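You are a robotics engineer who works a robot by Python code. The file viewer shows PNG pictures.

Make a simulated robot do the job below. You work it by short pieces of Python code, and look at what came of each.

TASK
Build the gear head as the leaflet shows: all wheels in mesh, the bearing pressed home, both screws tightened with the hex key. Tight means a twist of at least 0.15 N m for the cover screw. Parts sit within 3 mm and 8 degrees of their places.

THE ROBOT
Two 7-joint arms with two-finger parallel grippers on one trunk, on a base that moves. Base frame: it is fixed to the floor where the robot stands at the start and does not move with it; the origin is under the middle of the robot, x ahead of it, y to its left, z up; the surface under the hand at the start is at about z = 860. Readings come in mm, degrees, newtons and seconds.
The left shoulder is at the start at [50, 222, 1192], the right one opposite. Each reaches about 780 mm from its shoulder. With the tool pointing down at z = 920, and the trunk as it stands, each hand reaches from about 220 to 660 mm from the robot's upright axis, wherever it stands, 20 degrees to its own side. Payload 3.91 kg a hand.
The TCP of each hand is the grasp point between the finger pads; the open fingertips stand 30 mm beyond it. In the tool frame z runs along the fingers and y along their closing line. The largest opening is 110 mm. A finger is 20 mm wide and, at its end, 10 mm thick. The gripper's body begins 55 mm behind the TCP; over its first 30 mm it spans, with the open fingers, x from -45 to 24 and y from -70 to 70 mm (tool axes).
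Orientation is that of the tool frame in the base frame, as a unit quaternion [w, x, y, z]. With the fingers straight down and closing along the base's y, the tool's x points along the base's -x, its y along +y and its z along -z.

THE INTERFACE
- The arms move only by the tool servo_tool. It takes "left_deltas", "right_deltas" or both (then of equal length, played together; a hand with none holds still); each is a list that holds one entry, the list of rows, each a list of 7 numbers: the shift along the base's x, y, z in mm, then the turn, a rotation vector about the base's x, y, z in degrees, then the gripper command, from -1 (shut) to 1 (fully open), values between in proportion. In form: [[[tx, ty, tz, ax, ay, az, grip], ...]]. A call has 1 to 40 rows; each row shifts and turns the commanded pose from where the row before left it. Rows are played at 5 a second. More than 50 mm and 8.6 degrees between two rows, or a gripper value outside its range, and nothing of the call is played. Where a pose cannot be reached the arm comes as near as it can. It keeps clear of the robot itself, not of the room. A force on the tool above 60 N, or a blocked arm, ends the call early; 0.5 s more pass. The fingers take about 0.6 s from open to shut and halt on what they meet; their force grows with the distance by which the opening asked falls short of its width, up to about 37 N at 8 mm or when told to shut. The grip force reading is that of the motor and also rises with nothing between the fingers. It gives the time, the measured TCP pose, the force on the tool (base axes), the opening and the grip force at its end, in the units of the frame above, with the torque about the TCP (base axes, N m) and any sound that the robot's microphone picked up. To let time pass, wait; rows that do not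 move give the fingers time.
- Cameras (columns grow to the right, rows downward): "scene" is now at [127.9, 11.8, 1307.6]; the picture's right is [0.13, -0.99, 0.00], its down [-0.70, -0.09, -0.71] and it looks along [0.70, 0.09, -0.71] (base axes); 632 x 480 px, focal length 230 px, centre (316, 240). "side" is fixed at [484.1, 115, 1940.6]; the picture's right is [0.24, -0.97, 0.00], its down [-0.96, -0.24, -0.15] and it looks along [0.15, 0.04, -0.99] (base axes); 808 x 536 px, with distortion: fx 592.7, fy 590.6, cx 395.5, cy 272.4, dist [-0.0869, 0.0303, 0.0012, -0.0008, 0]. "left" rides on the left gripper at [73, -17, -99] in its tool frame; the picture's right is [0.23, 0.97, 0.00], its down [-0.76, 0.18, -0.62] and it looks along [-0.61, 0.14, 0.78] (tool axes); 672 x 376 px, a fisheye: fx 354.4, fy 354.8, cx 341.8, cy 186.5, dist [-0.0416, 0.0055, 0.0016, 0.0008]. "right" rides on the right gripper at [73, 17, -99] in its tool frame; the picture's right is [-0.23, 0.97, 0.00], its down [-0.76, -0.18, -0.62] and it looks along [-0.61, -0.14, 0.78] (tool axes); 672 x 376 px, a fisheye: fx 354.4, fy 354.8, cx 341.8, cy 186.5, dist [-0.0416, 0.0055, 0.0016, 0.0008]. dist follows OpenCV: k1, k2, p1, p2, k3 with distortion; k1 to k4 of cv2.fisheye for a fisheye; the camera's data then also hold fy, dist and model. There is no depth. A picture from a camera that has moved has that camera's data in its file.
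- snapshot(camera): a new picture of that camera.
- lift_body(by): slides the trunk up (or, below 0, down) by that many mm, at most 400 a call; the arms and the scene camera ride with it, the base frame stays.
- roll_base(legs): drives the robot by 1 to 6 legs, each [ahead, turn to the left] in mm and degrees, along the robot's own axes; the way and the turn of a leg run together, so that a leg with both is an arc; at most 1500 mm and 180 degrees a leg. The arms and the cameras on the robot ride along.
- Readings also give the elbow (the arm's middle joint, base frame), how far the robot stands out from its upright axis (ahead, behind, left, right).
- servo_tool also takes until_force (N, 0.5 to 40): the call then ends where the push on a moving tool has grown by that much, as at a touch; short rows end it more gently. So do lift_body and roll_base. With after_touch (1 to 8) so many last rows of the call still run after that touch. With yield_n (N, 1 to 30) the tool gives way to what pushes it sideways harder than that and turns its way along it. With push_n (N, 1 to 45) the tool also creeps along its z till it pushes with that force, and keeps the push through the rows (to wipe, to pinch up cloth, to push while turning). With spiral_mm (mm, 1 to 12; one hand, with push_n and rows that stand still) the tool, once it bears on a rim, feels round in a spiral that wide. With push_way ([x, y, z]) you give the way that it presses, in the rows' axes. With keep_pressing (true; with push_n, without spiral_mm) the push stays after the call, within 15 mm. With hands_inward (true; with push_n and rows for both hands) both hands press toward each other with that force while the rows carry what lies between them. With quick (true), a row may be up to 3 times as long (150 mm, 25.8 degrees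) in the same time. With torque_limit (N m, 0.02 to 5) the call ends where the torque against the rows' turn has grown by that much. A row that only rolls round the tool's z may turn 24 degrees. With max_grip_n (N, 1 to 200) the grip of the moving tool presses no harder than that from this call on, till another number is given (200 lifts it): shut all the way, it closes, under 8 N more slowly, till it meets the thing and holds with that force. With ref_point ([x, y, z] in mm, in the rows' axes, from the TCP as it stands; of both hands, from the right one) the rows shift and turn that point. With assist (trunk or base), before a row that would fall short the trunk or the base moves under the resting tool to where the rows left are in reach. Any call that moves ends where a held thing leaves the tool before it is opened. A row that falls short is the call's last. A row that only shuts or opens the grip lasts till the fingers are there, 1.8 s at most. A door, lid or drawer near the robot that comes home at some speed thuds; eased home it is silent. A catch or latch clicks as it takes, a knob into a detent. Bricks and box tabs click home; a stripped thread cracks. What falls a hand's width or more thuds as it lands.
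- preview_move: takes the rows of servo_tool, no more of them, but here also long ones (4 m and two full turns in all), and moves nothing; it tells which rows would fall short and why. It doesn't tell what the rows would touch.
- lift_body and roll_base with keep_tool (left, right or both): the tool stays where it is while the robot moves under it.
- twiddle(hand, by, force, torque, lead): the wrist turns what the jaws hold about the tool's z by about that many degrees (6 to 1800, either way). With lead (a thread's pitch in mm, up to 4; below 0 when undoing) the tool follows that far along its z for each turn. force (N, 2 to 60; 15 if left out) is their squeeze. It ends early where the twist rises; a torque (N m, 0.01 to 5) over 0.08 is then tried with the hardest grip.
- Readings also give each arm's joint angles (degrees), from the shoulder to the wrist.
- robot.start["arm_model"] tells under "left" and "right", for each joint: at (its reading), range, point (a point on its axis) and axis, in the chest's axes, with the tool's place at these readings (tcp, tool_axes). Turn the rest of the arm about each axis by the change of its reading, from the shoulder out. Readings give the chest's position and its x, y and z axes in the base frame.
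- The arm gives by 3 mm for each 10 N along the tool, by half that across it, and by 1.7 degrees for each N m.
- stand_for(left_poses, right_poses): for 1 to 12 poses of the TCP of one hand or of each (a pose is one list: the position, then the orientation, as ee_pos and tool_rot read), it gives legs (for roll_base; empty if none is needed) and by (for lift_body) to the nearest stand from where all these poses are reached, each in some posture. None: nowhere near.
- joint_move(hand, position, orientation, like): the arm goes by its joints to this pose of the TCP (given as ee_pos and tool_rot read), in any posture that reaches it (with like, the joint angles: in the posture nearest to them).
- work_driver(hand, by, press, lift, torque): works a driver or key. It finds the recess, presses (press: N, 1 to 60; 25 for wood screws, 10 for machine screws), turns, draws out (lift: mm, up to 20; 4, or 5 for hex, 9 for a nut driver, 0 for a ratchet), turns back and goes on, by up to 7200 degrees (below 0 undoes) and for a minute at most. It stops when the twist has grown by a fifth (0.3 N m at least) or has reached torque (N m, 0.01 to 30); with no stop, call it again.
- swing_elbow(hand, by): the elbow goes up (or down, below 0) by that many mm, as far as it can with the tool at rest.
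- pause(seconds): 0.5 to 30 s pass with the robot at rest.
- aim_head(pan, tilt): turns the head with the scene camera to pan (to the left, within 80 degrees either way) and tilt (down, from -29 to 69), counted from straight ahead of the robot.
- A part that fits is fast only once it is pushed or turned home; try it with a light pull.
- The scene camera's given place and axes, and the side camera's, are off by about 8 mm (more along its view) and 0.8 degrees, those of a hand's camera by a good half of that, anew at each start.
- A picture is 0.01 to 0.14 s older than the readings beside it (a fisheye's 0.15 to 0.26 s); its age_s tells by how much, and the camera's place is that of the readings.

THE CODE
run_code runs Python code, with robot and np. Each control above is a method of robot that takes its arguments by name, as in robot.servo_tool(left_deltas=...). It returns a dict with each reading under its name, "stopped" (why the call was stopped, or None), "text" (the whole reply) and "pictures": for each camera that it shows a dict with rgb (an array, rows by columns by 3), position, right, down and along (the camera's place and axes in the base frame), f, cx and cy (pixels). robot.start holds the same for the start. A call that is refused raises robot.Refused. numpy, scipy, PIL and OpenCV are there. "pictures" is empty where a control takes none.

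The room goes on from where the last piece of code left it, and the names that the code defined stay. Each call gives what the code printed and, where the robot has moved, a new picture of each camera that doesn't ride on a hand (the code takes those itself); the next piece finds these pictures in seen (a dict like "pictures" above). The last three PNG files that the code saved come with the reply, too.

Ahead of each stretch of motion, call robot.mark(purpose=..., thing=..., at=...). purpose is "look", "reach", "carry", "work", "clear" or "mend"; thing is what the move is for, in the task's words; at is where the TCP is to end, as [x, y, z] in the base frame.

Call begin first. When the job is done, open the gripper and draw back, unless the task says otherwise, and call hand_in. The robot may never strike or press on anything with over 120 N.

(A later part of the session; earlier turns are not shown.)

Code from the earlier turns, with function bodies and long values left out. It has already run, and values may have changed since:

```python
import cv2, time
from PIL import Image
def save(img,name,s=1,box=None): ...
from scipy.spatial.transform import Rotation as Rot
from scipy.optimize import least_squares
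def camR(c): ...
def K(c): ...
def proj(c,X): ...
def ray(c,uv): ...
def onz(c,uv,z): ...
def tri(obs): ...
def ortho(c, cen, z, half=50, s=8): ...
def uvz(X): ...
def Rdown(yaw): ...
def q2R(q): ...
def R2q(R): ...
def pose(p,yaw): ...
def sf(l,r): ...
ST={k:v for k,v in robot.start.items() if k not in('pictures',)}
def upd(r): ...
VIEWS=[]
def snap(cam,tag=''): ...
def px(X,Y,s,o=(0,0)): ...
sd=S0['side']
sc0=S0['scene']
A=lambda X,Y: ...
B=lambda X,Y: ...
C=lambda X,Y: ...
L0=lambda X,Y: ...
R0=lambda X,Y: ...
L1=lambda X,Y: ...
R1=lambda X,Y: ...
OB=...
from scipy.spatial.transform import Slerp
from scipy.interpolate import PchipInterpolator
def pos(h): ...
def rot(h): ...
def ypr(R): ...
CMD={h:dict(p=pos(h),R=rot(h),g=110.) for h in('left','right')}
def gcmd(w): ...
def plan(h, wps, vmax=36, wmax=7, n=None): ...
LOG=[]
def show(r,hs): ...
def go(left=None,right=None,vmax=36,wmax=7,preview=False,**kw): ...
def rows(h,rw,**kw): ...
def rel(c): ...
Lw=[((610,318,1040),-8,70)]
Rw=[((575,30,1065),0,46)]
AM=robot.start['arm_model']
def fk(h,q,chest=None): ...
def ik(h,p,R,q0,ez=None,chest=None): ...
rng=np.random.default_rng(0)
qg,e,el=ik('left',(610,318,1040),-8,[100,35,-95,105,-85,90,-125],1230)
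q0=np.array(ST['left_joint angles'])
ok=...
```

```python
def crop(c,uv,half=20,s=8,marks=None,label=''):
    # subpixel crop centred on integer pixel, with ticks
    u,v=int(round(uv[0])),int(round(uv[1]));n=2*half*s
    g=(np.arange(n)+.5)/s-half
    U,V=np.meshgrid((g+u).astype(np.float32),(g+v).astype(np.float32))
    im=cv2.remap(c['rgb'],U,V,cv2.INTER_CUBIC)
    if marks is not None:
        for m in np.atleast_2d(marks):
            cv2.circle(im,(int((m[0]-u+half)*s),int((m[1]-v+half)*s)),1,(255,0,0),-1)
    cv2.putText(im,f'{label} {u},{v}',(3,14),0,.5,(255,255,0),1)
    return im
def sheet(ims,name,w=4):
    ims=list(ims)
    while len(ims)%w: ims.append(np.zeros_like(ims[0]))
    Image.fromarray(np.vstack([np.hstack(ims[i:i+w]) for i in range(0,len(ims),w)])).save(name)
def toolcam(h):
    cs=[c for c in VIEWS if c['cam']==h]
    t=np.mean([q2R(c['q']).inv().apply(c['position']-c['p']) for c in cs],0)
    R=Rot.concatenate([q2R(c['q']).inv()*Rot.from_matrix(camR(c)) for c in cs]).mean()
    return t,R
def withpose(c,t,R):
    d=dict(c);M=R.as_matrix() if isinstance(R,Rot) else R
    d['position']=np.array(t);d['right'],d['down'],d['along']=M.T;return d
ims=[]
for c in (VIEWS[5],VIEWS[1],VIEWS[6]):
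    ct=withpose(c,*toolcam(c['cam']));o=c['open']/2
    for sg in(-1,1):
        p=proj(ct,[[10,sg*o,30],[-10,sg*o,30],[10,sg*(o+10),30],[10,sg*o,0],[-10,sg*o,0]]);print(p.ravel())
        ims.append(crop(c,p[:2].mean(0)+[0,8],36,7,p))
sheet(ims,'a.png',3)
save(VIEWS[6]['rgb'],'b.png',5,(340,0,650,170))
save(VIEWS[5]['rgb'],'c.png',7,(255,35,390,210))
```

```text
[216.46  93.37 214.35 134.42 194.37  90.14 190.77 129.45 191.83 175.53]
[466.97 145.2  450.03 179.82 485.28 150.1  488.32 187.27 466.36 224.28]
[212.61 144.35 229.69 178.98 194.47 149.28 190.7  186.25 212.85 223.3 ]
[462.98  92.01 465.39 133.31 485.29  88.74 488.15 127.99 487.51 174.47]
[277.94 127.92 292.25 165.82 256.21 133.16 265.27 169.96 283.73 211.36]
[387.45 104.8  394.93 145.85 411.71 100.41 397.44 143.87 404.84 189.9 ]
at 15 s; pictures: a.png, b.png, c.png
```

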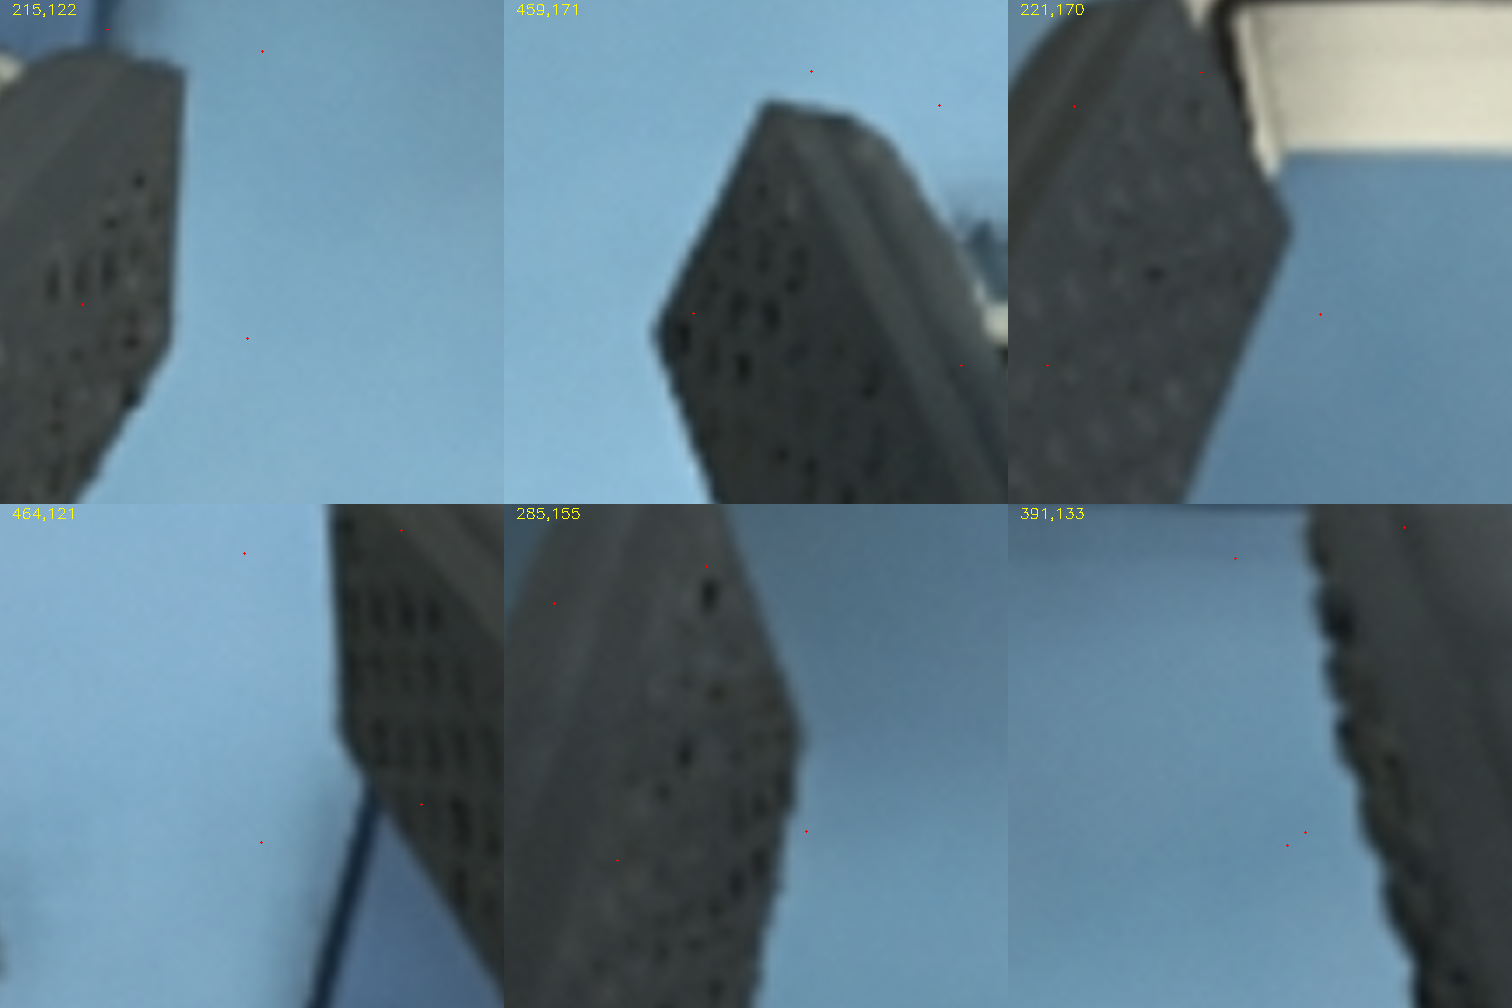

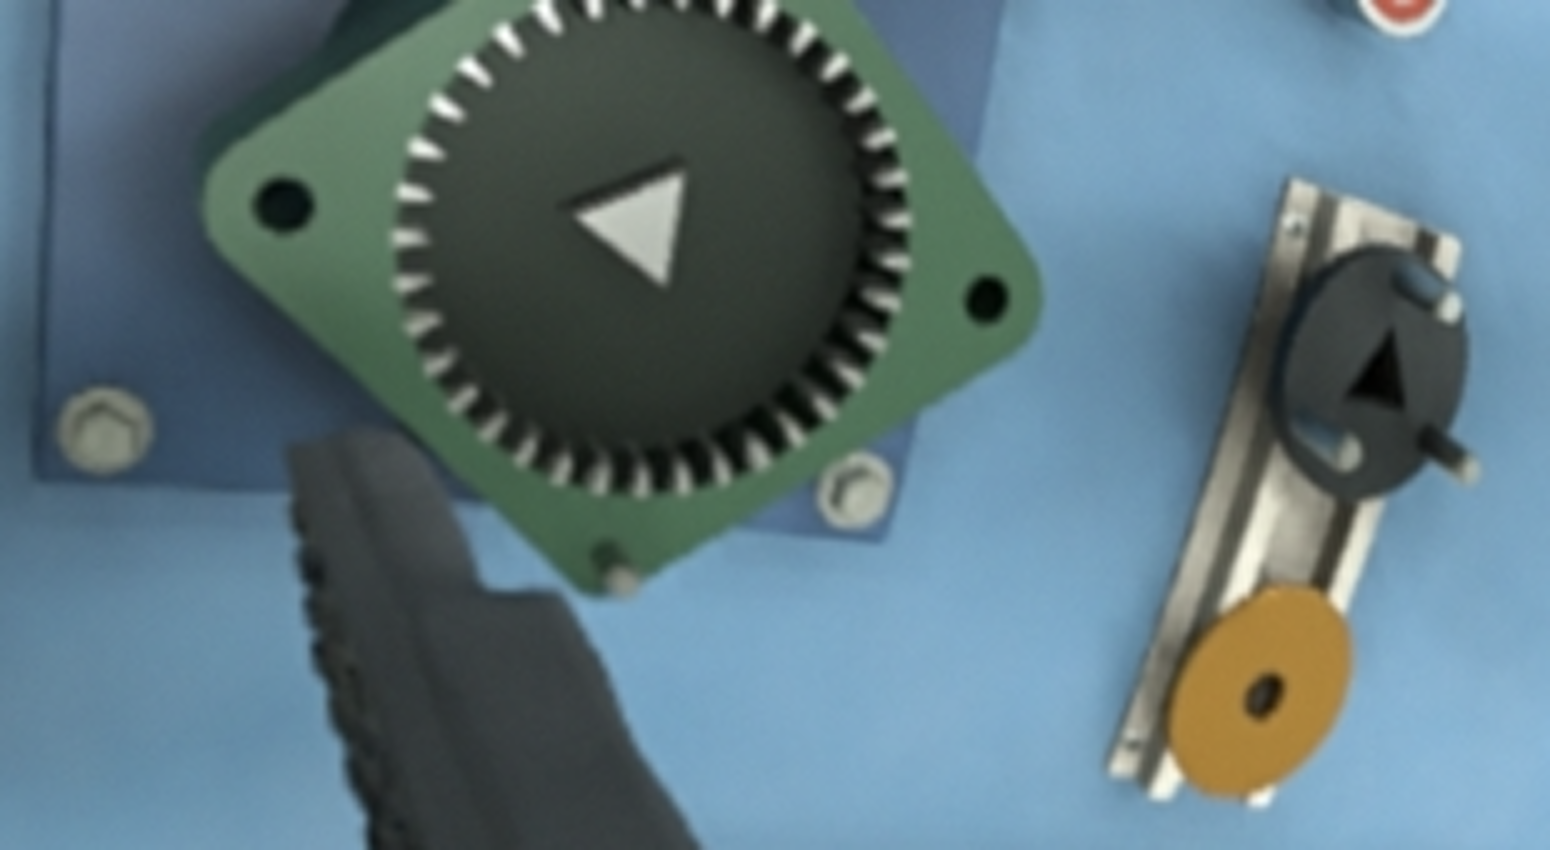

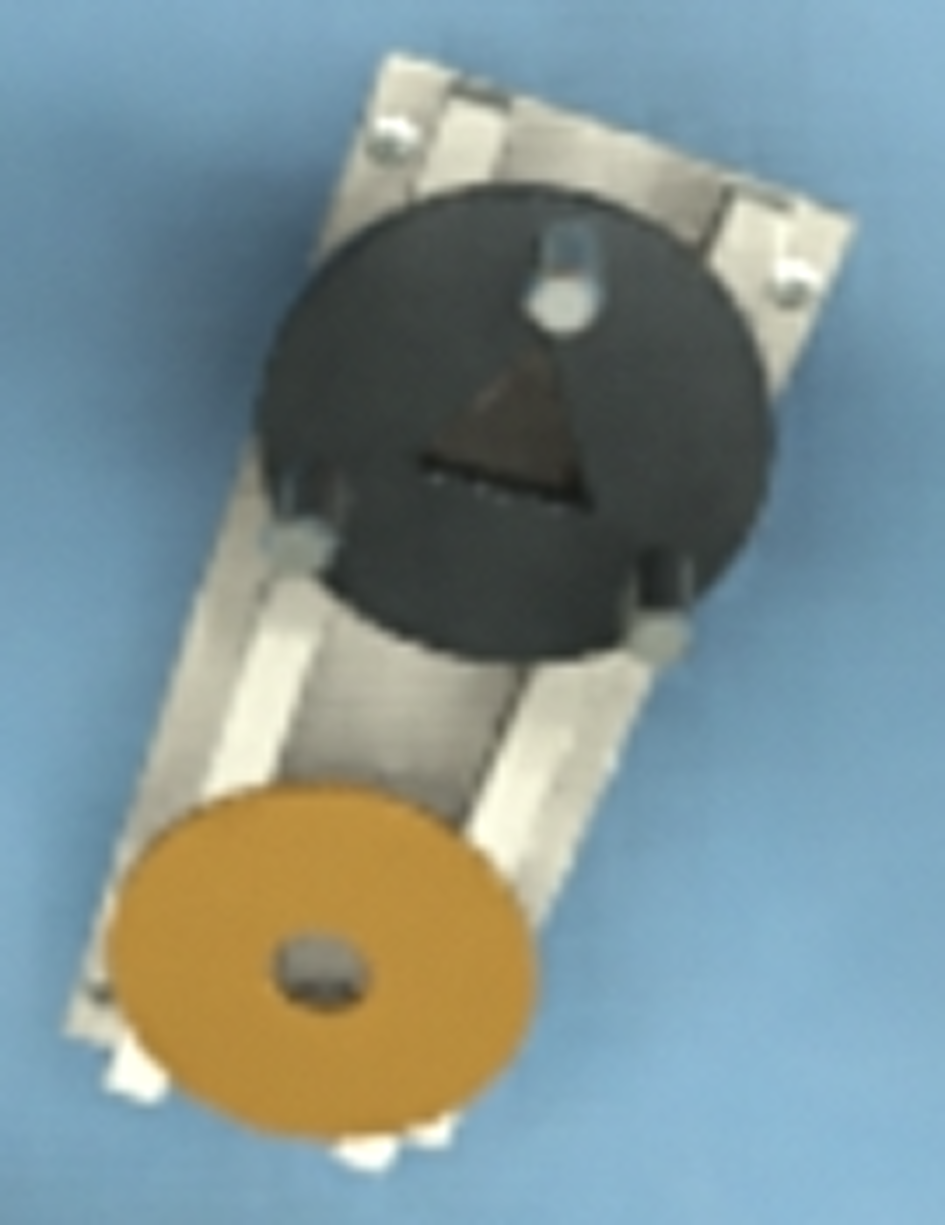

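```python
from scipy.ndimage import map_coordinates,gaussian_filter1d
for c,n in((sd,'side'),(sc0,'scene')):
    c['cam']=n;c['id']=len(VIEWS);VIEWS.append(c)
OBS={}  # (view id, name) -> (uv, sigma)
for k,o in OB.items():
    for c,uv in o: OBS[(c['id'],k)]=(uv,0.7)
L2=lambda X,Y:(5,px(X,Y,2));R2=lambda X,Y:(6,px(X,Y-752,2));S1=lambda X,Y:(4,px(X,Y,8,(190,210)));R2z=lambda X,Y:(6,px(X,Y,5,(340,0)));L2z=lambda X,Y:(5,px(X,Y,7,(255,35)))
for k,o in dict(bFL=[S1(617,631)],bFR=[S1(1202,664)],bBR=[S1(1198,287),R2z(105,430)],bBL=[R2z(854,490)],hL=[S1(694,316),R2z(987,300),L2(268,118)],hR=[S1(1146,338),R2z(284,205),L2(71,74)],
  dB=[S1(936,147),R2z(623,581),L2(148,218)],dF=[S1(900,490)],tri=[S1(923,351),R2z(642,226),L2(176,85)],pinN=[S1(152,411),R2z(1449,308),L2z(559,305)],pinL=[S1(110,307),R2z(1468,469),L2z(659,635)],pinR=[S1(264,304),R2z(1348,454),L2z(297,550)],
  was=[S1(285,149),R2z(1265,696),L2z(321,972)],bea=[S1(171,686)],p2=[S1(1549,346),R2(499,889),L2(18,86)],covN=[R2(239,1060)],covL=[R2(347,1097)],covF=[R2(350,1189)]).items():
    for i,uv in o: OBS[(i,k)]=(uv,0.7)
FO=[('left',109.9,1,-1,(205.6,96.4)),('left',109.9,-1,-1,(203.6,135.5)),('left',109.9,1,1,(460.4,149.1)),('left',109.9,-1,1,(443.9,182.2)),
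 ('right',109.8,1,-1,(209.7,133.3)),('right',109.8,-1,-1,(225.9,166.9)),('right',109.8,1,1,(475.3,76.8)),('right',109.8,-1,1,(476.4,117.4)),
 ('right',46.2,-1,-1,(292.1,152.1)),('right',46.2,1,-1,(277.8,114.8)),('right',46.2,1,1,(397.0,88.6))]
MOUNT={k:np.zeros(6) for k in('left','right','scene','side')};VN={};PT={k:tri(o)[0] for k,o in OB.items()};FG=np.array([10.,0,30])
def corr(c,m=None,n=None):
    m=MOUNT[c['cam']] if m is None else m;n=VN.get(c['id'],np.zeros(6)) if n is None else n
    R=Rot.from_matrix(camR(c)).as_matrix();t=c['position']+R@m[:3];R=R@cv2.Rodrigues(np.radians(m[3:]))[0]
    return withpose(c,t+n[:3],cv2.Rodrigues(np.radians(n[3:]))[0]@R)
TC={h:toolcam(h) for h in('left','right')}
def tcam(c,m=None):
    return corr(withpose(c,*TC[c['cam']]),m,np.zeros(6))
CONS=[]
def ba(st=.7,sr=.1,verbose=True):
    global FG
    for h in TC: TC[h]=toolcam(h)
    vids=sorted({i for i,k in OBS});names=sorted({k for i,k in OBS});ms=list(MOUNT)
    x0=np.r_[np.concatenate([MOUNT[m] for m in ms]),np.concatenate([VN.get(i,np.zeros(6)) for i in vids]),np.concatenate([PT[k] for k in names]),FG]
    per={i:[(names.index(k),*OBS[(j,k)]) for j,k in OBS if j==i] for i in vids}
    per={i:(np.array([a[0] for a in v]),np.array([a[1] for a in v]),np.array([a[2] for a in v])) for i,v in per.items()}
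    def un(x): return dict(zip(ms,x[:24].reshape(4,6))),dict(zip(vids,x[24:24+6*len(vids)].reshape(-1,6))),x[24+6*len(vids):-3].reshape(-1,3),x[-3:]
    def f(x,rep=False):
        M,N,X,g=un(x);out=[]
        for i in vids:
            c=VIEWS[i];ix,uv,sg=per[i];e=proj(corr(c,M[c['cam']],N[i]),X[ix])-uv;z=(e/sg[:,None]).ravel()
            out+=[z/(1+(z/3)**2)**.25,N[i][:3]/st,N[i][3:]/sr]
            if rep: print(i,c['cam'],'n',len(ix),'rms %.2f'%np.sqrt((e**2).mean()),N[i],[(names[a],b.round(1).tolist()) for a,b,s in zip(ix,e,sg) if np.abs(b).max()>3*s])
        for m in ms:
            k=.6 if m in TC else 1;out.append(M[m]/np.array([6,6,12,.8,.8,.8])/k)
        tc={'left':tcam(VIEWS[0],M['left']),'right':tcam(VIEWS[1],M['right'])}
        e=np.array([proj(tc[h],[sx*g[0],sy*(o/2+g[1]),g[2]])[0]-uv for h,o,sx,sy,uv in FO]);out.append(e.ravel()/.4)
        if rep: print('finger',e.ravel(),g)
        out.append((g-[10,0,30])/[1,.5,.3])
        Pd=dict(zip(names,X))
        for cf in CONS: out.append(np.ravel(cf(Pd)))
        return np.concatenate(out)
    s=least_squares(f,x0,method='lm');M,N,X,FG=un(s.x);MOUNT.update(M);VN.update(N);PT.update(zip(names,X))
    if verbose:
        f(s.x,True);print(MOUNT);print('cost',2*s.cost,len(s.fun)-len(x0))
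        print({k:PT[k].round(1).tolist() for k in names})
CONS.append(lambda P:[(P['hL'][2]-P['hR'][2])/.1,(P['dB'][2]-P['dF'][2])/.2,(P['p1'][2]-P['p2'][2])/.3,(P['p3'][2]-P['p2'][2])/.3,(P['pinN'][2]-P['pinL'][2])/.1,(P['pinN'][2]-P['pinR'][2])/.1]+[(P['bFL'][2]-P[k][2])/.2 for k in('bFR','bBL','bBR')])
t=time.time();ba();print(time.time()-t)
```

```text
0 left n 12 rms 0.60 [-0.56  0.24 -0.26  0.1   0.08 -0.07] []
1 right n 8 rms 0.43 [-0.39 -0.03 -0.41 -0.02  0.08  0.  ] []
2 left n 13 rms 0.30 [ 0.3   1.1  -0.37  0.18 -0.05  0.06] []
3 right n 13 rms 0.27 [ 0.15  0.76 -0.66  0.07  0.01  0.05] []
4 scene n 14 rms 0.26 [ 0.14 -0.08 -0.01 -0.02 -0.02  0.  ] []
5 left n 9 rms 0.68 [ 0.32 -1.63  1.76 -0.39 -0.02  0.15] []
6 right n 14 rms 0.20 [ 0.21 -0.32 -0.01 -0.   -0.05 -0.03] []
7 side n 23 rms 0.26 [ 0.   -0.05 -0.02  0.01  0.   -0.  ] []
8 scene n 21 rms 0.35 [-0.17  0.03 -0.01  0.01  0.04 -0.02] []
finger [-0.14  0.04  0.35 -0.74 -0.34  0.55  0.18  0.02 -0.42 -0.55  0.14  0.4  -0.37 -0.28  0.44  0.03 -0.07  0.37  0.27 -0.3  -0.07  0.47] [ 9.37  0.71 29.99]
{'left': array([ 3.86, -0.68,  0.82,  0.18,  0.11, -0.37]), 'right': array([-2.87,  4.  ,  8.16, -0.34,  0.35,  0.21]), 'scene': array([ 0.48,  0.76, -0.85, -0.68,  0.9 ,  1.08]), 'side': array([ 3.97,  0.97,  4.87, -0.19, -0.5 ,  0.17])}
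cost 139.9116550716493 216
{'bBL': [665.1, 175.7, 871.0], 'bBR': [627.9, 34.6, 871.0], 'bFL': [552.6, 206.0, 871.0], 'bFR': [515.5, 63.9, 871.0], 'bea': [558.3, 313.4, 872.8], 'covF': [740.2, -225.6, 863.5], 'covL': [676.8, -190.1, 860.0], 'covN': [633.2, -249.6, 861.3], 'dB': [639.5, 107.4, 935.2], 'dF': [542.5, 132.5, 935.3], 'hL': [604.4, 173.6, 927.4], 'hR': [576.4, 67.1, 927.4], 'p1': [722.7, 482.0, 871.7], 'p2': [586.7, -54.3, 871.7], 'p3': [835.3, -93.4, 871.7], 'pinL': [666.9, 330.6, 890.5], 'pinN': [628.4, 315.9, 890.6], 'pinR': [660.3, 289.4, 890.6], 's1': [460.2, -102.7, 882.3], 's2': [448.7, -145.3, 882.7], 'sun': [784.7, -35.1, 897.8], 'tri': [591.0, 120.5, 916.0], 'was': [732.7, 292.5, 871.1]}
2.999333143234253
at 15 s; pictures: none, as the robot has not moved
```

```python
for h,i in(('left',5),('right',6)):
    o=robot.snapshot(camera=h);c=o['pictures'][h];print(o.keys(),c['position'],VIEWS[i]['position'],c['age_s'],(Rot.from_matrix(camR(c))*Rot.from_matrix(camR(VIEWS[i])).inv()).as_rotvec(degrees=True))
    g=lambda im:cv2.cvtColor(im,cv2.COLOR_RGB2GRAY)
    pts=np.array([OBS[k][0] for k in OBS if k[0]==i],np.float32)
    p2,_,_=cv2.calcOpticalFlowPyrLK(g(VIEWS[i]['rgb']),g(c['rgb']),pts,None,winSize=(15,15));print((p2-pts).T, np.abs(c['rgb'].astype(float)-VIEWS[i]['rgb']).mean())
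```

```text
dict_keys(['stopped', 'text', 'taken', 'pictures']) [ 534.9  312.6 1137.6] [ 534.9  312.6 1137.6] 0.238 [0. 0. 0.]
[[ 0.    0.    0.    0.   -0.    0.01  0.02 -0.01  0.01]
 [-0.    0.01 -0.02  0.    0.01 -0.03 -0.03  0.02  0.  ]] 0.9767973235393448
dict_keys(['stopped', 'text', 'taken', 'pictures']) [ 500.8   48.8 1162.9] [ 500.8   48.8 1162.9] 0.216 [0. 0. 0.]
[[-0.   -0.02  0.01  0.   -0.07  0.02 -0.06 -0.14  0.01  0.   -0.02 -0.01 -0.01 -0.01]
 [ 0.01 -0.   -0.01  0.01 -0.17  0.01  0.06 -0.1  -0.01  0.01  0.02 -0.04 -0.02 -0.14]] 2.7347945162107394
at 15 s; pictures: none, as the robot has not moved
```

```python
def go(left=None,right=None,vmax=36,wmax=7,preview=False,still=2,check=True,**kw):
    W={h:w for h,w in(('left',left),('right',right)) if w}
    pl={h:plan(h,w,vmax,wmax) for h,w in W.items()};N=max(len(v[0]) for v in pl.values())
    pl={h:plan(h,w,vmax,wmax,N) for h,w in W.items()}
    args={h+'_deltas':[v[0]+[[0.]*6+[v[0][-1][6]]]*still] for h,v in pl.items()}
    if preview or check:
        r=robot.preview_move(**args)
        if preview: print('preview',N,r['text']);return r
        if 'would fall short' in r['text']: raise RuntimeError(r['text'])
    r=upd(robot.servo_tool(**args,**kw))
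    for h,v in pl.items():
        CMD[h]=v[1]
        if r['stopped']: CMD[h]['p']=pos(h);CMD[h]['R']=rot(h)
    LOG.append({k:v for k,v in r.items() if k!='pictures'});show(r,W);return r
robot.mark(purpose='reach',thing='planet carrier',at=[663,310,945])
go([((663,310,945),-9,62)],[((580,-70,1000),0,46)])
a=snap('left');b=snap('right');rel(a);rel(b)
save(np.vstack([a['rgb'],b['rgb']]),'c.png',2)
```

```text
left p [662.  310.2 944.2] cmd [663. 310. 945.] ypr [-9.18 -0.01 -0.11] F [1.0, -0.5, 0.1] T [0.02, -0.02, -0.02] open 61.9 gf 0.0 
   q [87.0, 26.9, -96.3, 91.6, -92.9, 82.2, -131.9] elb [492.2, 540.8, 1174.3]
right p [577.  -69.7 999.9] cmd [ 580.  -70. 1000.] ypr [0.   0.23 0.  ] F [-0.2, -0.1, 0.6] T [0.02, 0.02, -0.01] open 46.2 gf 0.0 
   q [85.5, 74.2, -85.3, 130.1, -90.4, 91.1, -116.3] elb [432.6, -318.1, 1187.8]
stopped: None | clock: 16.9 | left_mean force: [0.42, -0.23, 0.29] | right_mean force: [0.17, 0.35, 0.12] | left joints allow a turn about the tool's z of: [40.0, -300.0] | right joints allow a turn about the tool's z of: [280.0, -50.0] | chest position: [216.5, 159.4, 1191.1]
9 left cam in tool [ 72.69 -17.31 -99.58] [-32.62 -25.89  73.64]
10 right cam in tool [ 71.59  18.6  -97.91] [-27.49 -34.57  98.73]
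at 17 s; pictures: scene, side, c.png
```

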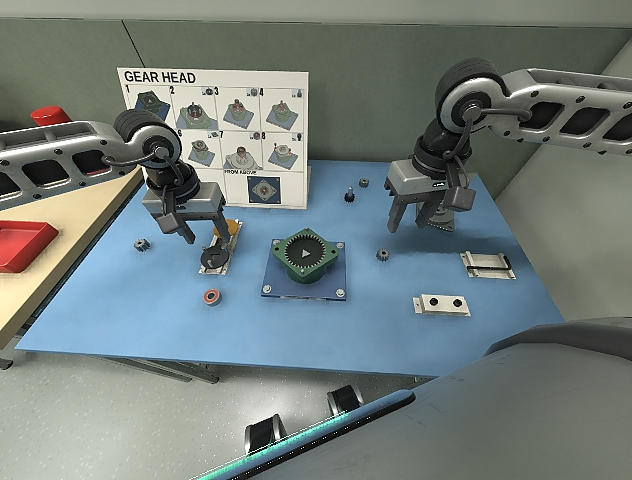

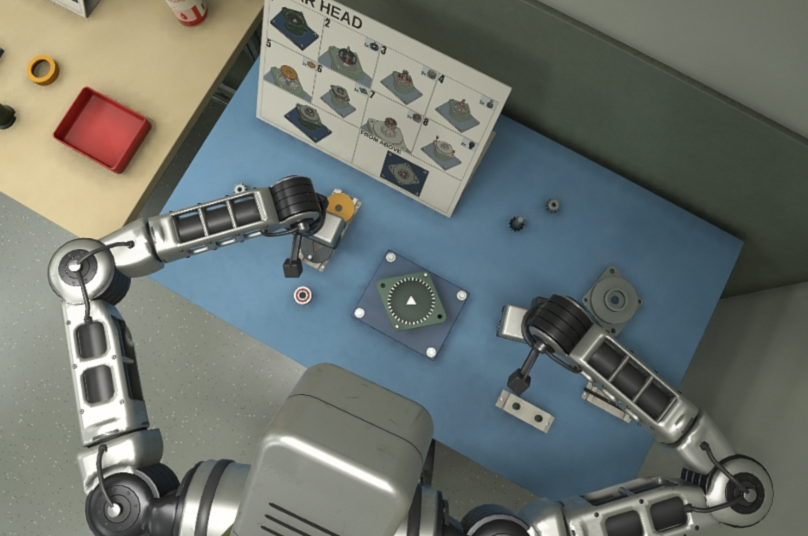

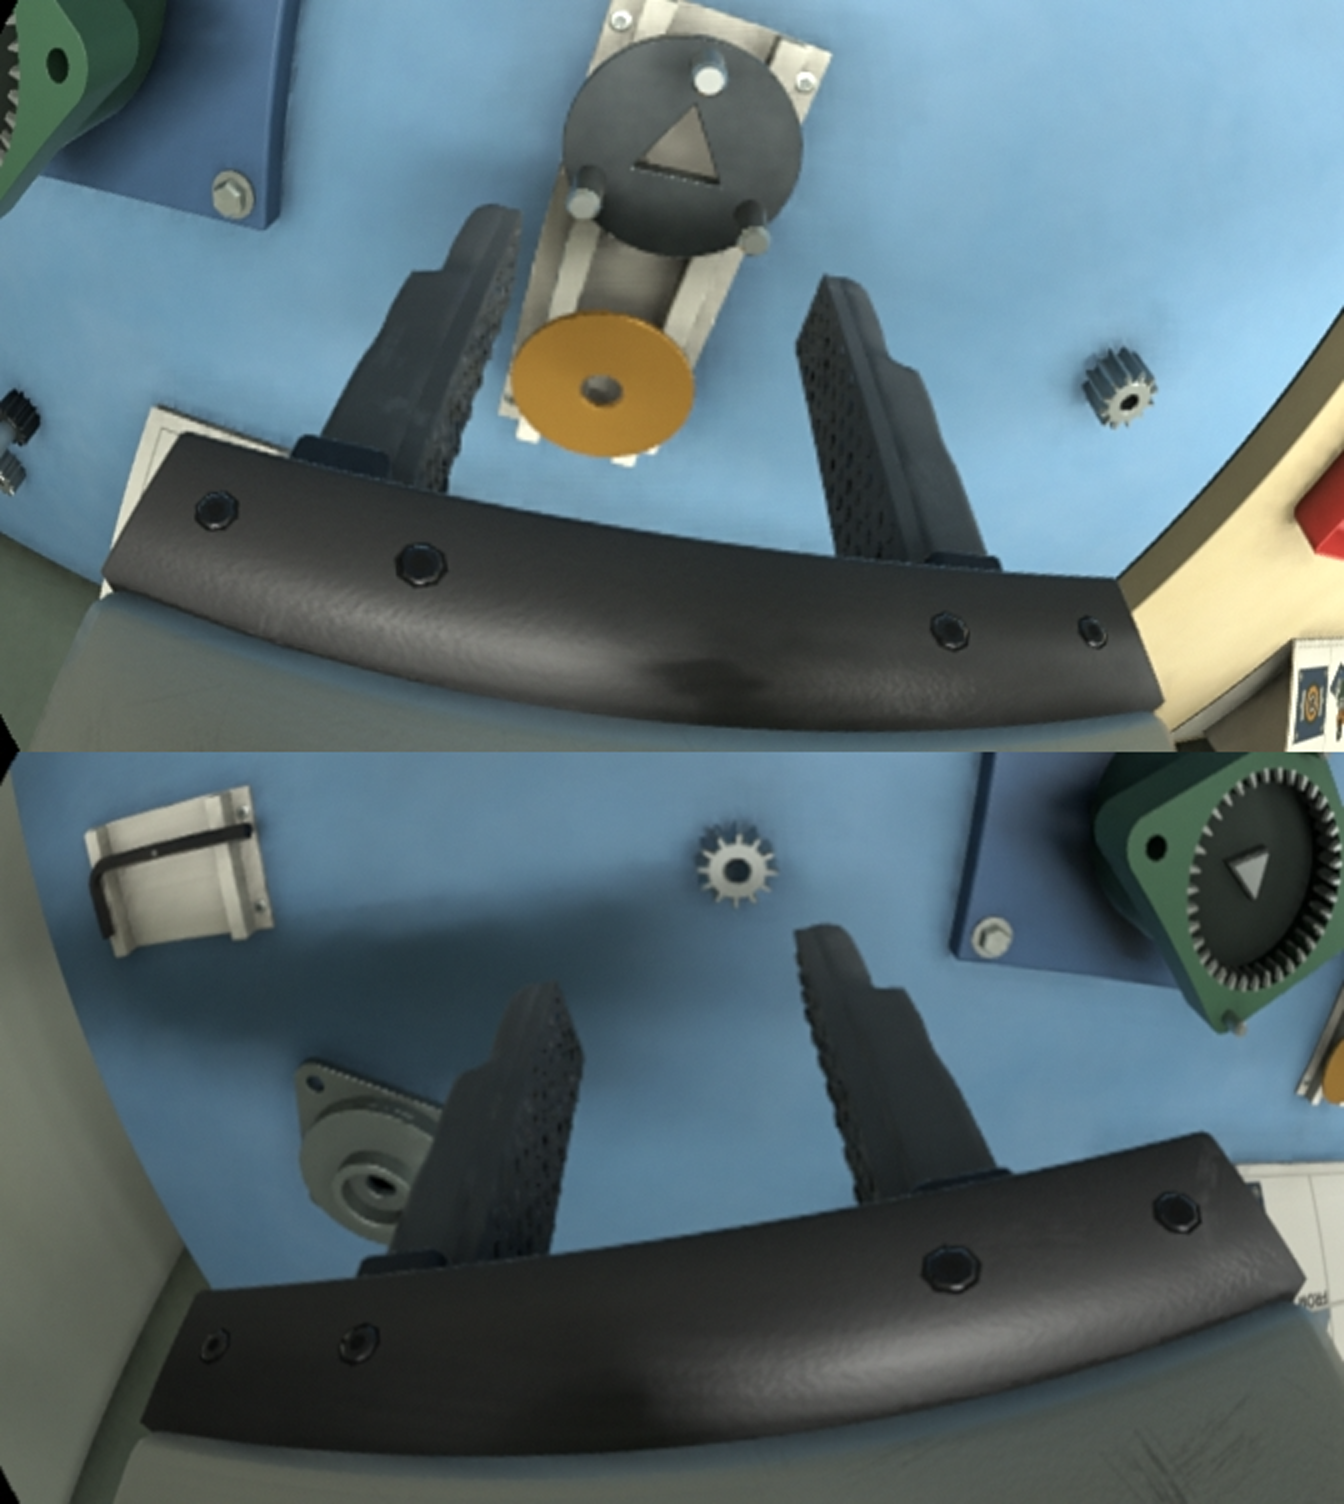

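```python
def chan(c,w):
    return c['rgb'].astype(float)@np.array(w,float)
GRAY=(.33,.34,.33);ORG=(1,0,-1);RED=(1,-1,0)
def samp(c,img,X):
    p=proj(c,X.reshape(-1,3));v=map_coordinates(img,[p[:,1],p[:,0]],order=3,mode='constant',cval=np.nan);return v.reshape(X.shape[:-1])
def edges(c,pts,nrm,w,pol,rng_=1.5):
    d=np.linspace(-rng_,rng_,41);X=pts[:,None,:]+d[None,:,None]*nrm[:,None,:]
    v=samp(c,chan(c,w),X);g=np.gradient(gaussian_filter1d(v,1,axis=1),axis=1)/(d[1]-d[0]);g=g*pol if pol else np.abs(g)
    bad=np.isnan(g).any(1);g=np.nan_to_num(g);i=g[:,1:-1].argmax(1)+1;k=np.arange(len(i))
    a,b,e=g[k,i-1],g[k,i],g[k,i+1];off=np.clip(.5*(a-e)/np.minimum(a-2*b+e,-1e-9),-1,1)
    ok=~bad&(i>1)&(i<39);ok&=b>.25*np.median(b[ok]) if ok.any() else False
    return pts+(d[i]+off*(d[1]-d[0]))[:,None]*nrm,ok,b
def fitcirc(c,cen,r,w=GRAY,pol=1,rng_=1.5,ang=None,fixr=False,it=3):
    cen=np.array(cen,float);an=np.radians(np.arange(0,360,6) if ang is None else np.asarray(ang));n=np.c_[np.cos(an),np.sin(an),0*an]
    for k in range(it):
        E,ok,b=edges(c,cen+r*n,n,w,pol,rng_);E=E[ok]
        if len(E)<6: return None
        s=least_squares(lambda x:np.hypot(E[:,0]-x[0],E[:,1]-x[1])-(r if fixr else x[2]),[cen[0],cen[1],r],loss='cauchy',f_scale=.15)
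        cen[:2]=s.x[:2];r=r if fixr else s.x[2]
    return cen,round(float(r),2),round(float(np.median(np.abs(s.fun))),3),len(E)
def fittri(c,cen,ph,rin,w=GRAY,pol=-1,rng_=1.5,sides=(0,1,2),fixr=False):
    x=np.array([cen[0],cen[1],ph,rin],float)
    for k in range(3):
        P_=[];N_=[];S_=[]
        for j in sides:
            a=np.radians(x[2]+60+120*j);n=np.array([np.cos(a),np.sin(a),0]);t=np.array([-n[1],n[0],0])
            for u in np.linspace(-.7,.7,15): P_.append(np.r_[x[:2],cen[2]]+n*x[3]+t*u*x[3]*3**.5);N_.append(n);S_.append(j)
        E,ok,b=edges(c,np.array(P_),np.array(N_),w,pol,rng_);E=E[ok];S_=np.array(S_)[ok]
        def f(x):
            a=np.radians(x[2]+60+120*S_);return (E[:,0]-x[0])*np.cos(a)+(E[:,1]-x[1])*np.sin(a)-(rin if fixr else x[3])
        s=least_squares(f,x,loss='cauchy',f_scale=.15);x=s.x
    return x,np.median(np.abs(s.fun))
def phase(c,cen,r0,r1,n,w=GRAY,ang=None):
    an=np.radians(np.arange(0,360,.5) if ang is None else ang);rr=np.linspace(r0,r1,7)
    X=np.array(cen)+rr[:,None,None]*np.c_[np.cos(an),np.sin(an),0*an][None]
    v=samp(c,chan(c,w),X).mean(0);ok=~np.isnan(v);z=((v[ok]-v[ok].mean())*np.exp(1j*n*an[ok])).mean()
    return round(float(np.degrees(np.angle(z))/n%(360/n)),2),round(float(abs(z)),1)
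def addobs(i,k,X,Y,s=2,o=(0,0),sg=.7): OBS[(i,k)]=(px(X,Y,s,o),sg)
for k,X,Y in[('pinN',710,80),('pinL',754,240),('pinR',583,203),('was',600,390),('hL',58,65),('bBL',231,196),('p1',1130,402)]: addobs(9,k,X,Y)
for k,X,Y in[('p2',737,871),('hR',1156,847),('tri',1253,868),('bBR',993,938),('dB',1241,1029),('covN',315,1083)]: addobs(10,k,X,Y-752)
FO+=[('left',61.9,1,1,px(826,275,2)),('left',61.9,-1,1,px(795,348,2)),('left',61.9,1,-1,px(522,211,2))]
LOOSE={5:4,2:2,3:2}
import inspect
def ba(st=.7,sr=.1,verbose=True):
    global FG
    for h in TC: TC[h]=toolcam(h)
    vids=sorted({i for i,k in OBS});names=sorted({k for i,k in OBS});ms=list(MOUNT)
    x0=np.r_[np.concatenate([MOUNT[m] for m in ms]),np.concatenate([VN.get(i,np.zeros(6)) for i in vids]),np.concatenate([PT[k] for k in names]),FG]
    per={i:[(names.index(k),*OBS[(j,k)]) for j,k in OBS if j==i] for i in vids}
    per={i:(np.array([a[0] for a in v]),np.array([a[1] for a in v]),np.array([a[2] for a in v])) for i,v in per.items()}
    def un(x): return dict(zip(ms,x[:24].reshape(4,6))),dict(zip(vids,x[24:24+6*len(vids)].reshape(-1,6))),x[24+6*len(vids):-3].reshape(-1,3),x[-3:]
    cache={}
    def f(x,rep=False):
        M,N,X,g=un(x);out=[]
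        for i in vids:
            c=VIEWS[i];ix,uv,sg=per[i];key=(i,M[c['cam']].tobytes(),N[i].tobytes(),X[ix].tobytes())
            if key not in cache: cache[key]=proj(corr(c,M[c['cam']],N[i]),X[ix])-uv
            e=cache[key];z=(e/sg[:,None]).ravel();lo=LOOSE.get(i,1)
            out+=[z/(1+(z/3)**2)**.25,N[i][:3]/st/lo,N[i][3:]/sr/lo]
            if rep and(verbose is True or i>=verbose): print(i,c['cam'],'n',len(ix),'rms %.2f'%np.sqrt((e**2).mean()),N[i],[(names[a],b.round(1).tolist()) for a,b,s in zip(ix,e,sg) if np.abs(b).max()>3*s])
        for m in ms:
            k=.6 if m in TC else 1;out.append(M[m]/np.array([6,6,12,.8,.8,.8])/k)
        key=(M['left'].tobytes(),M['right'].tobytes(),g.tobytes())
        if key not in cache:
            tc={'left':tcam(VIEWS[0],M['left']),'right':tcam(VIEWS[1],M['right'])}
            cache[key]=np.array([proj(tc[h],[sx*g[0],sy*(o/2+g[1]),g[2]])[0]-uv for h,o,sx,sy,uv in FO])
        e=cache[key];out.append(e.ravel()/.4)
        if rep: print('finger rms',np.sqrt((e**2).mean()).round(2),g)
        out.append((g-[10,0,30])/[1,.5,.3])
        Pd=dict(zip(names,X))
        for cf in CONS: out.append(np.ravel(cf(Pd)))
        return np.concatenate(out)
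    s=least_squares(f,x0,method='lm');M,N,X,FG=un(s.x);MOUNT.update(M);VN.update(N);PT.update(zip(names,X))
    if verbose:
        f(s.x,True);print(MOUNT);print('cost',2*s.cost,len(s.fun)-len(x0))
        print({k:PT[k].round(1).tolist() for k in names})
ba(verbose=False)
CIRC=dict(hL=(4.3,GRAY,1),hR=(4.3,GRAY,1),was=(28,ORG,-1),p1=(4.2,GRAY,1),p2=(4.2,GRAY,1),p3=(4.2,GRAY,1),bea=(12.5,RED,-1))
def refine(ids=None,pr=True):
    for (i,k) in list(OBS):
        if ids and i not in ids: continue
        c=corr(VIEWS[i]);X=onz(c,OBS[(i,k)][0],PT[k][2])[0];mmpp=np.linalg.norm(X-c['position'])/c['f']
        if k in CIRC:
            r,w,pol=CIRC[k];o=fitcirc(c,X,r,w,pol,max(1.5,1.5*mmpp))
            if o and o[3]>45 and o[2]<.25*mmpp:
                uv=proj(c,o[0])[0]
                if pr: print(i,k,o[1:],uv-OBS[(i,k)][0],end='; ')
                OBS[(i,k)]=(uv,.2 if k in('hL','hR','bea') else .4)
        if k=='tri':
            x,e=fittri(c,X,14,5.5,rng_=max(1.2,1.5*mmpp));OBS[(i,k)]=(proj(c,[x[0],x[1],X[2]])[0],.2)
            if pr: print('\n',i,'tri',x,e)
refine();print();ba()
```

```text
7 hL (3.86, 0.07, 60) [-0.06  0.27]; 8 hL (2.93, 0.107, 60) [-0.07  0.06]; 0 hL (3.56, 0.183, 60) [-0.01  0.03]; 2 hL (3.87, 0.09, 60) [-0.38 -0.04]; 7 hR (3.71, 0.126, 60) [0.06 0.04]; 8 hR (3.82, 0.085, 60) [-0.13  0.09]; 0 hR (3.14, 0.21, 60) [-0.66 -0.11]; 2 hR (3.83, 0.155, 60) [-0.03 -0.4 ]; 
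 7 tri [589.41 120.16  15.57   5.25] 0.06037240895697238

 8 tri [589.58 120.09  15.2    5.97] 0.14672146326503022

 0 tri [589.33 119.6   15.96   5.94] 0.18206809684488956

 2 tri [589.28 119.17  15.09   5.42] 0.08656595456988736
7 was (28.82, 0.173, 60) [0.23 0.24]; 8 was (29.1, 0.528, 60) [-0.2   0.07]; 2 was (29.1, 0.309, 60) [0.03 0.1 ]; 7 bea (13.4, 0.15, 60) [-0.12 -0.03]; 8 bea (14.78, 0.539, 60) [-0.38 -0.28]; 0 bea (13.73, 0.277, 60) [-0.31  0.34]; 1 bea (13.45, 0.284, 60) [0.23 0.61]; 2 bea (12.96, 0.046, 60) [ 0.06 -0.11]; 7 p1 (4.0, 0.102, 60) [-1.25 -0.49]; 0 p1 (3.43, 0.13, 60) [0.78 0.72]; 2 p1 (3.49, 0.203, 60) [ 0.01 -0.14]; 3 p1 (3.58, 0.128, 60) [0.81 0.25]; 7 p2 (4.22, 0.082, 60) [-0.19 -0.18]; 8 p2 (3.66, 0.245, 60) [-0.03 -0.1 ]; 1 p2 (3.82, 0.17, 60) [-0.1   0.37]; 2 p2 (3.97, 0.221, 60) [-1.17  0.87]; 3 p2 (4.2, 0.127, 60) [0.46 0.11]; 7 p3 (3.85, 0.182, 60) [ 0.   -0.13]; 8 p3 (3.39, 0.221, 60) [-0.23  0.03]; 2 p3 (3.53, 0.181, 60) [-1.22  0.77]; 4 hL (3.72, 0.068, 60) [ 0.11 -0.05]; 6 hL (3.84, 0.074, 60) [-0.08 -0.07]; 5 hL (4.03, 0.032, 60) [0.01 0.16]; 4 hR (3.95, 0.059, 60) [-0.03 -0.02]; 6 hR (3.93, 0.101, 60) [-0.01  0.04]; 5 hR (4.08, 0.069, 60) [0.23 0.07]; 
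 4 tri [589.35 120.09  14.66   5.52] 0.11969277937824607

 6 tri [589.27 120.28  15.85   5.28] 0.05001904264520718

 5 tri [589.09 120.67  15.2    5.97] 0.07179124335587073
4 was (28.93, 0.329, 60) [ 0.12 -0.06]; 6 was (28.95, 0.223, 60) [-0.36 -0.4 ]; 5 was (29.09, 0.219, 60) [-0.21  0.02]; 4 bea (13.21, 0.172, 60) [-0.17  0.19]; 4 p2 (3.89, 0.148, 60) [-0.05  0.07]; 6 p2 (4.32, 0.105, 60) [0.52 0.19]; 5 p2 (4.11, 0.165, 60) [-1.06  0.32]; 9 hL (4.18, 0.059, 60) [-0.51  0.05]; 9 p1 (4.02, 0.133, 60) [-0.52  0.04]; 10 p2 (4.36, 0.08, 60) [ 0.   -0.25]; 10 hR (3.92, 0.044, 60) [0.03 0.32]; 
 10 tri [588.38 120.06  15.48   5.86] 0.052380914774575515

0 left n 12 rms 0.51 [-0.12  0.16  0.17  0.01 -0.01 -0.05] []
1 right n 8 rms 0.33 [-0.3   0.13 -0.4  -0.05  0.06  0.09] []
2 left n 13 rms 0.31 [ 0.4   0.73  0.25  0.11 -0.12  0.05] []
3 right n 13 rms 0.28 [-0.07  1.02 -0.67  0.03  0.06  0.17] []
4 scene n 14 rms 0.20 [ 0.04 -0.18  0.09 -0.02 -0.01  0.01] []
5 left n 9 rms 0.32 [-0.29 -0.1   3.11 -1.05  0.23  0.48] []
6 right n 14 rms 0.22 [ 0.09 -0.63  0.4  -0.02 -0.04  0.09] []
7 side n 23 rms 0.17 [-0.   -0.05 -0.02  0.01  0.01  0.  ] []
8 scene n 21 rms 0.32 [-0.09  0.15 -0.1   0.02  0.03 -0.03] []
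9 left n 7 rms 0.28 [ 0.39 -0.47 -0.17 -0.02  0.   -0.01] []
10 right n 6 rms 0.39 [-0.07  0.45 -0.06  0.03  0.   -0.08] [('tri', [-0.1, 0.9])]
finger rms 0.49 [ 9.51  0.98 30.  ]
{'left': array([ 3.31, -1.05,  0.55,  0.27,  0.27, -0.29]), 'right': array([-2.85,  3.76,  6.79, -0.39,  0.35,  0.13]), 'scene': array([ 0.42,  0.54, -1.85, -0.68,  0.91,  0.8 ]), 'side': array([ 3.29,  1.2 ,  5.95, -0.25, -0.48,  0.  ])}
cost 148.7793425617616 248
{'bBL': [663.9, 175.7, 872.5], 'bBR': [627.0, 34.7, 872.5], 'bFL': [551.2, 205.8, 872.5], 'bFR': [514.6, 63.9, 872.5], 'bea': [556.6, 312.9, 875.1], 'covF': [739.1, -224.1, 866.6], 'covL': [676.0, -189.3, 862.5], 'covN': [632.5, -248.9, 863.9], 'dB': [638.0, 107.6, 937.5], 'dF': [541.1, 132.6, 937.5], 'hL': [602.9, 173.2, 929.4], 'hR': [575.3, 66.7, 929.4], 'p1': [719.1, 481.3, 876.1], 'p2': [585.7, -53.4, 876.1], 'p3': [833.0, -92.0, 876.1], 'pinL': [664.3, 330.1, 891.9], 'pinN': [625.9, 315.7, 891.9], 'pinR': [657.7, 289.1, 891.9], 's1': [459.8, -102.6, 883.3], 's2': [448.5, -145.2, 883.7], 'sun': [783.0, -34.1, 900.1], 'tri': [589.4, 120.1, 918.3], 'was': [730.2, 292.1, 872.3]}
at 17 s; pictures: none, as the robot has not moved
```

```python
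c9=corr(VIEWS[9]);c6=corr(VIEWS[6]);c10=corr(VIEWS[10])
cc=(PT['pinL']+PT['pinR']+PT['pinN'])/3;print(cc)
for z in(872,874,876,878):
    print(z,fitcirc(c9,[cc[0],cc[1],z],30,GRAY,1,2),fittri(c9,[cc[0],cc[1],z],51,6.2,GRAY,1,1.2,sides=(0,1),fixr=True))
H=(PT['hL']+PT['hR'])/2
for i in(4,5,6,7,10):
    print(i,'ring',[phase(corr(VIEWS[i]),H,36,38,n) for n in(35,36,37)])
print('p2',phase(c10,PT['p2'],10,12.5,12),phase(c6,PT['p2'],10,12.5,12),phase(corr(sd),PT['p2'],10,12.5,12))
print('p1',phase(c9,PT['p1'],10,12.5,12),phase(corr(sd),PT['p1'],10,12.5,12))
def circ(cen,r,n=36): a=np.linspace(0,2*np.pi,n,endpoint=False);return np.array(cen)+r*np.c_[np.cos(a),np.sin(a),0*a]
def pol(cen,r,deg): a=np.radians(np.atleast_1d(deg));return np.array(cen,float)+r*np.c_[np.cos(a),np.sin(a),0*a]
def vline(p,zs): return np.array([[p[0],p[1],z] for z in zs])
ims=[crop(c9,proj(c9,cc-[0,0,15])[0],66,5,proj(c9,np.vstack([circ([*PT[k][:2],876],4,12) for k in('pinL','pinR','pinN')]))),
crop(c10,proj(c10,PT['tri'])[0],33,10,proj(c10,np.vstack([vline(p,[918.3,914.3,912.3]) for p in pol(PT['tri'],10.6,[15.5,135.5,255.5])]))),
crop(c10,proj(c10,PT['p2'])[0],33,10),crop(c9,proj(c9,PT['p1'])[0]-[4,8],33,10,proj(c9,circ([*PT['p1'][:2],856],14))),
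crop(c10,(88,60),55,6),crop(c10,proj(c10,PT['tri'])[0]+[0,20],55,6)]
sheet(ims,'a.png',3)
```

```text
[649.31 311.63 891.86]
872 (array([650.35, 311.63, 872.  ]), 30.86, 0.163, 57) (array([647.93, 312.03,  51.57,   6.2 ]), np.float64(0.08218419473948124))
874 (array([649.61, 311.58, 874.  ]), 30.5, 0.167, 57) (array([647.36, 311.95,  51.73,   6.2 ]), np.float64(0.09192378511558852))
876 (array([648.87, 311.54, 876.  ]), 30.13, 0.169, 57) (array([649.19, 312.83,  50.91,   6.2 ]), np.float64(0.13089876198270112))
878 (array([648.12, 311.49, 878.  ]), 29.77, 0.171, 57) (array([648.64, 312.73,  50.62,   6.2 ]), np.float64(0.12224848336895988))
4 ring [(2.32, 2.1), (0.45, 37.7), (3.52, 6.5)]
5 ring [(1.8, 6.6), (0.51, 18.3), (3.28, 7.3)]
6 ring [(9.47, 4.9), (0.43, 32.3), (4.71, 1.4)]
7 ring [(5.11, 0.3), (0.43, 26.1), (2.61, 2.1)]
10 ring [(7.23, 11.7), (0.28, 22.0), (7.73, 4.1)]
p2 (15.59, 12.8) (16.38, 7.3) (15.61, 8.4)
p1 (0.28, 4.2) (28.93, 8.0)
at 17 s; pictures: a.png
```

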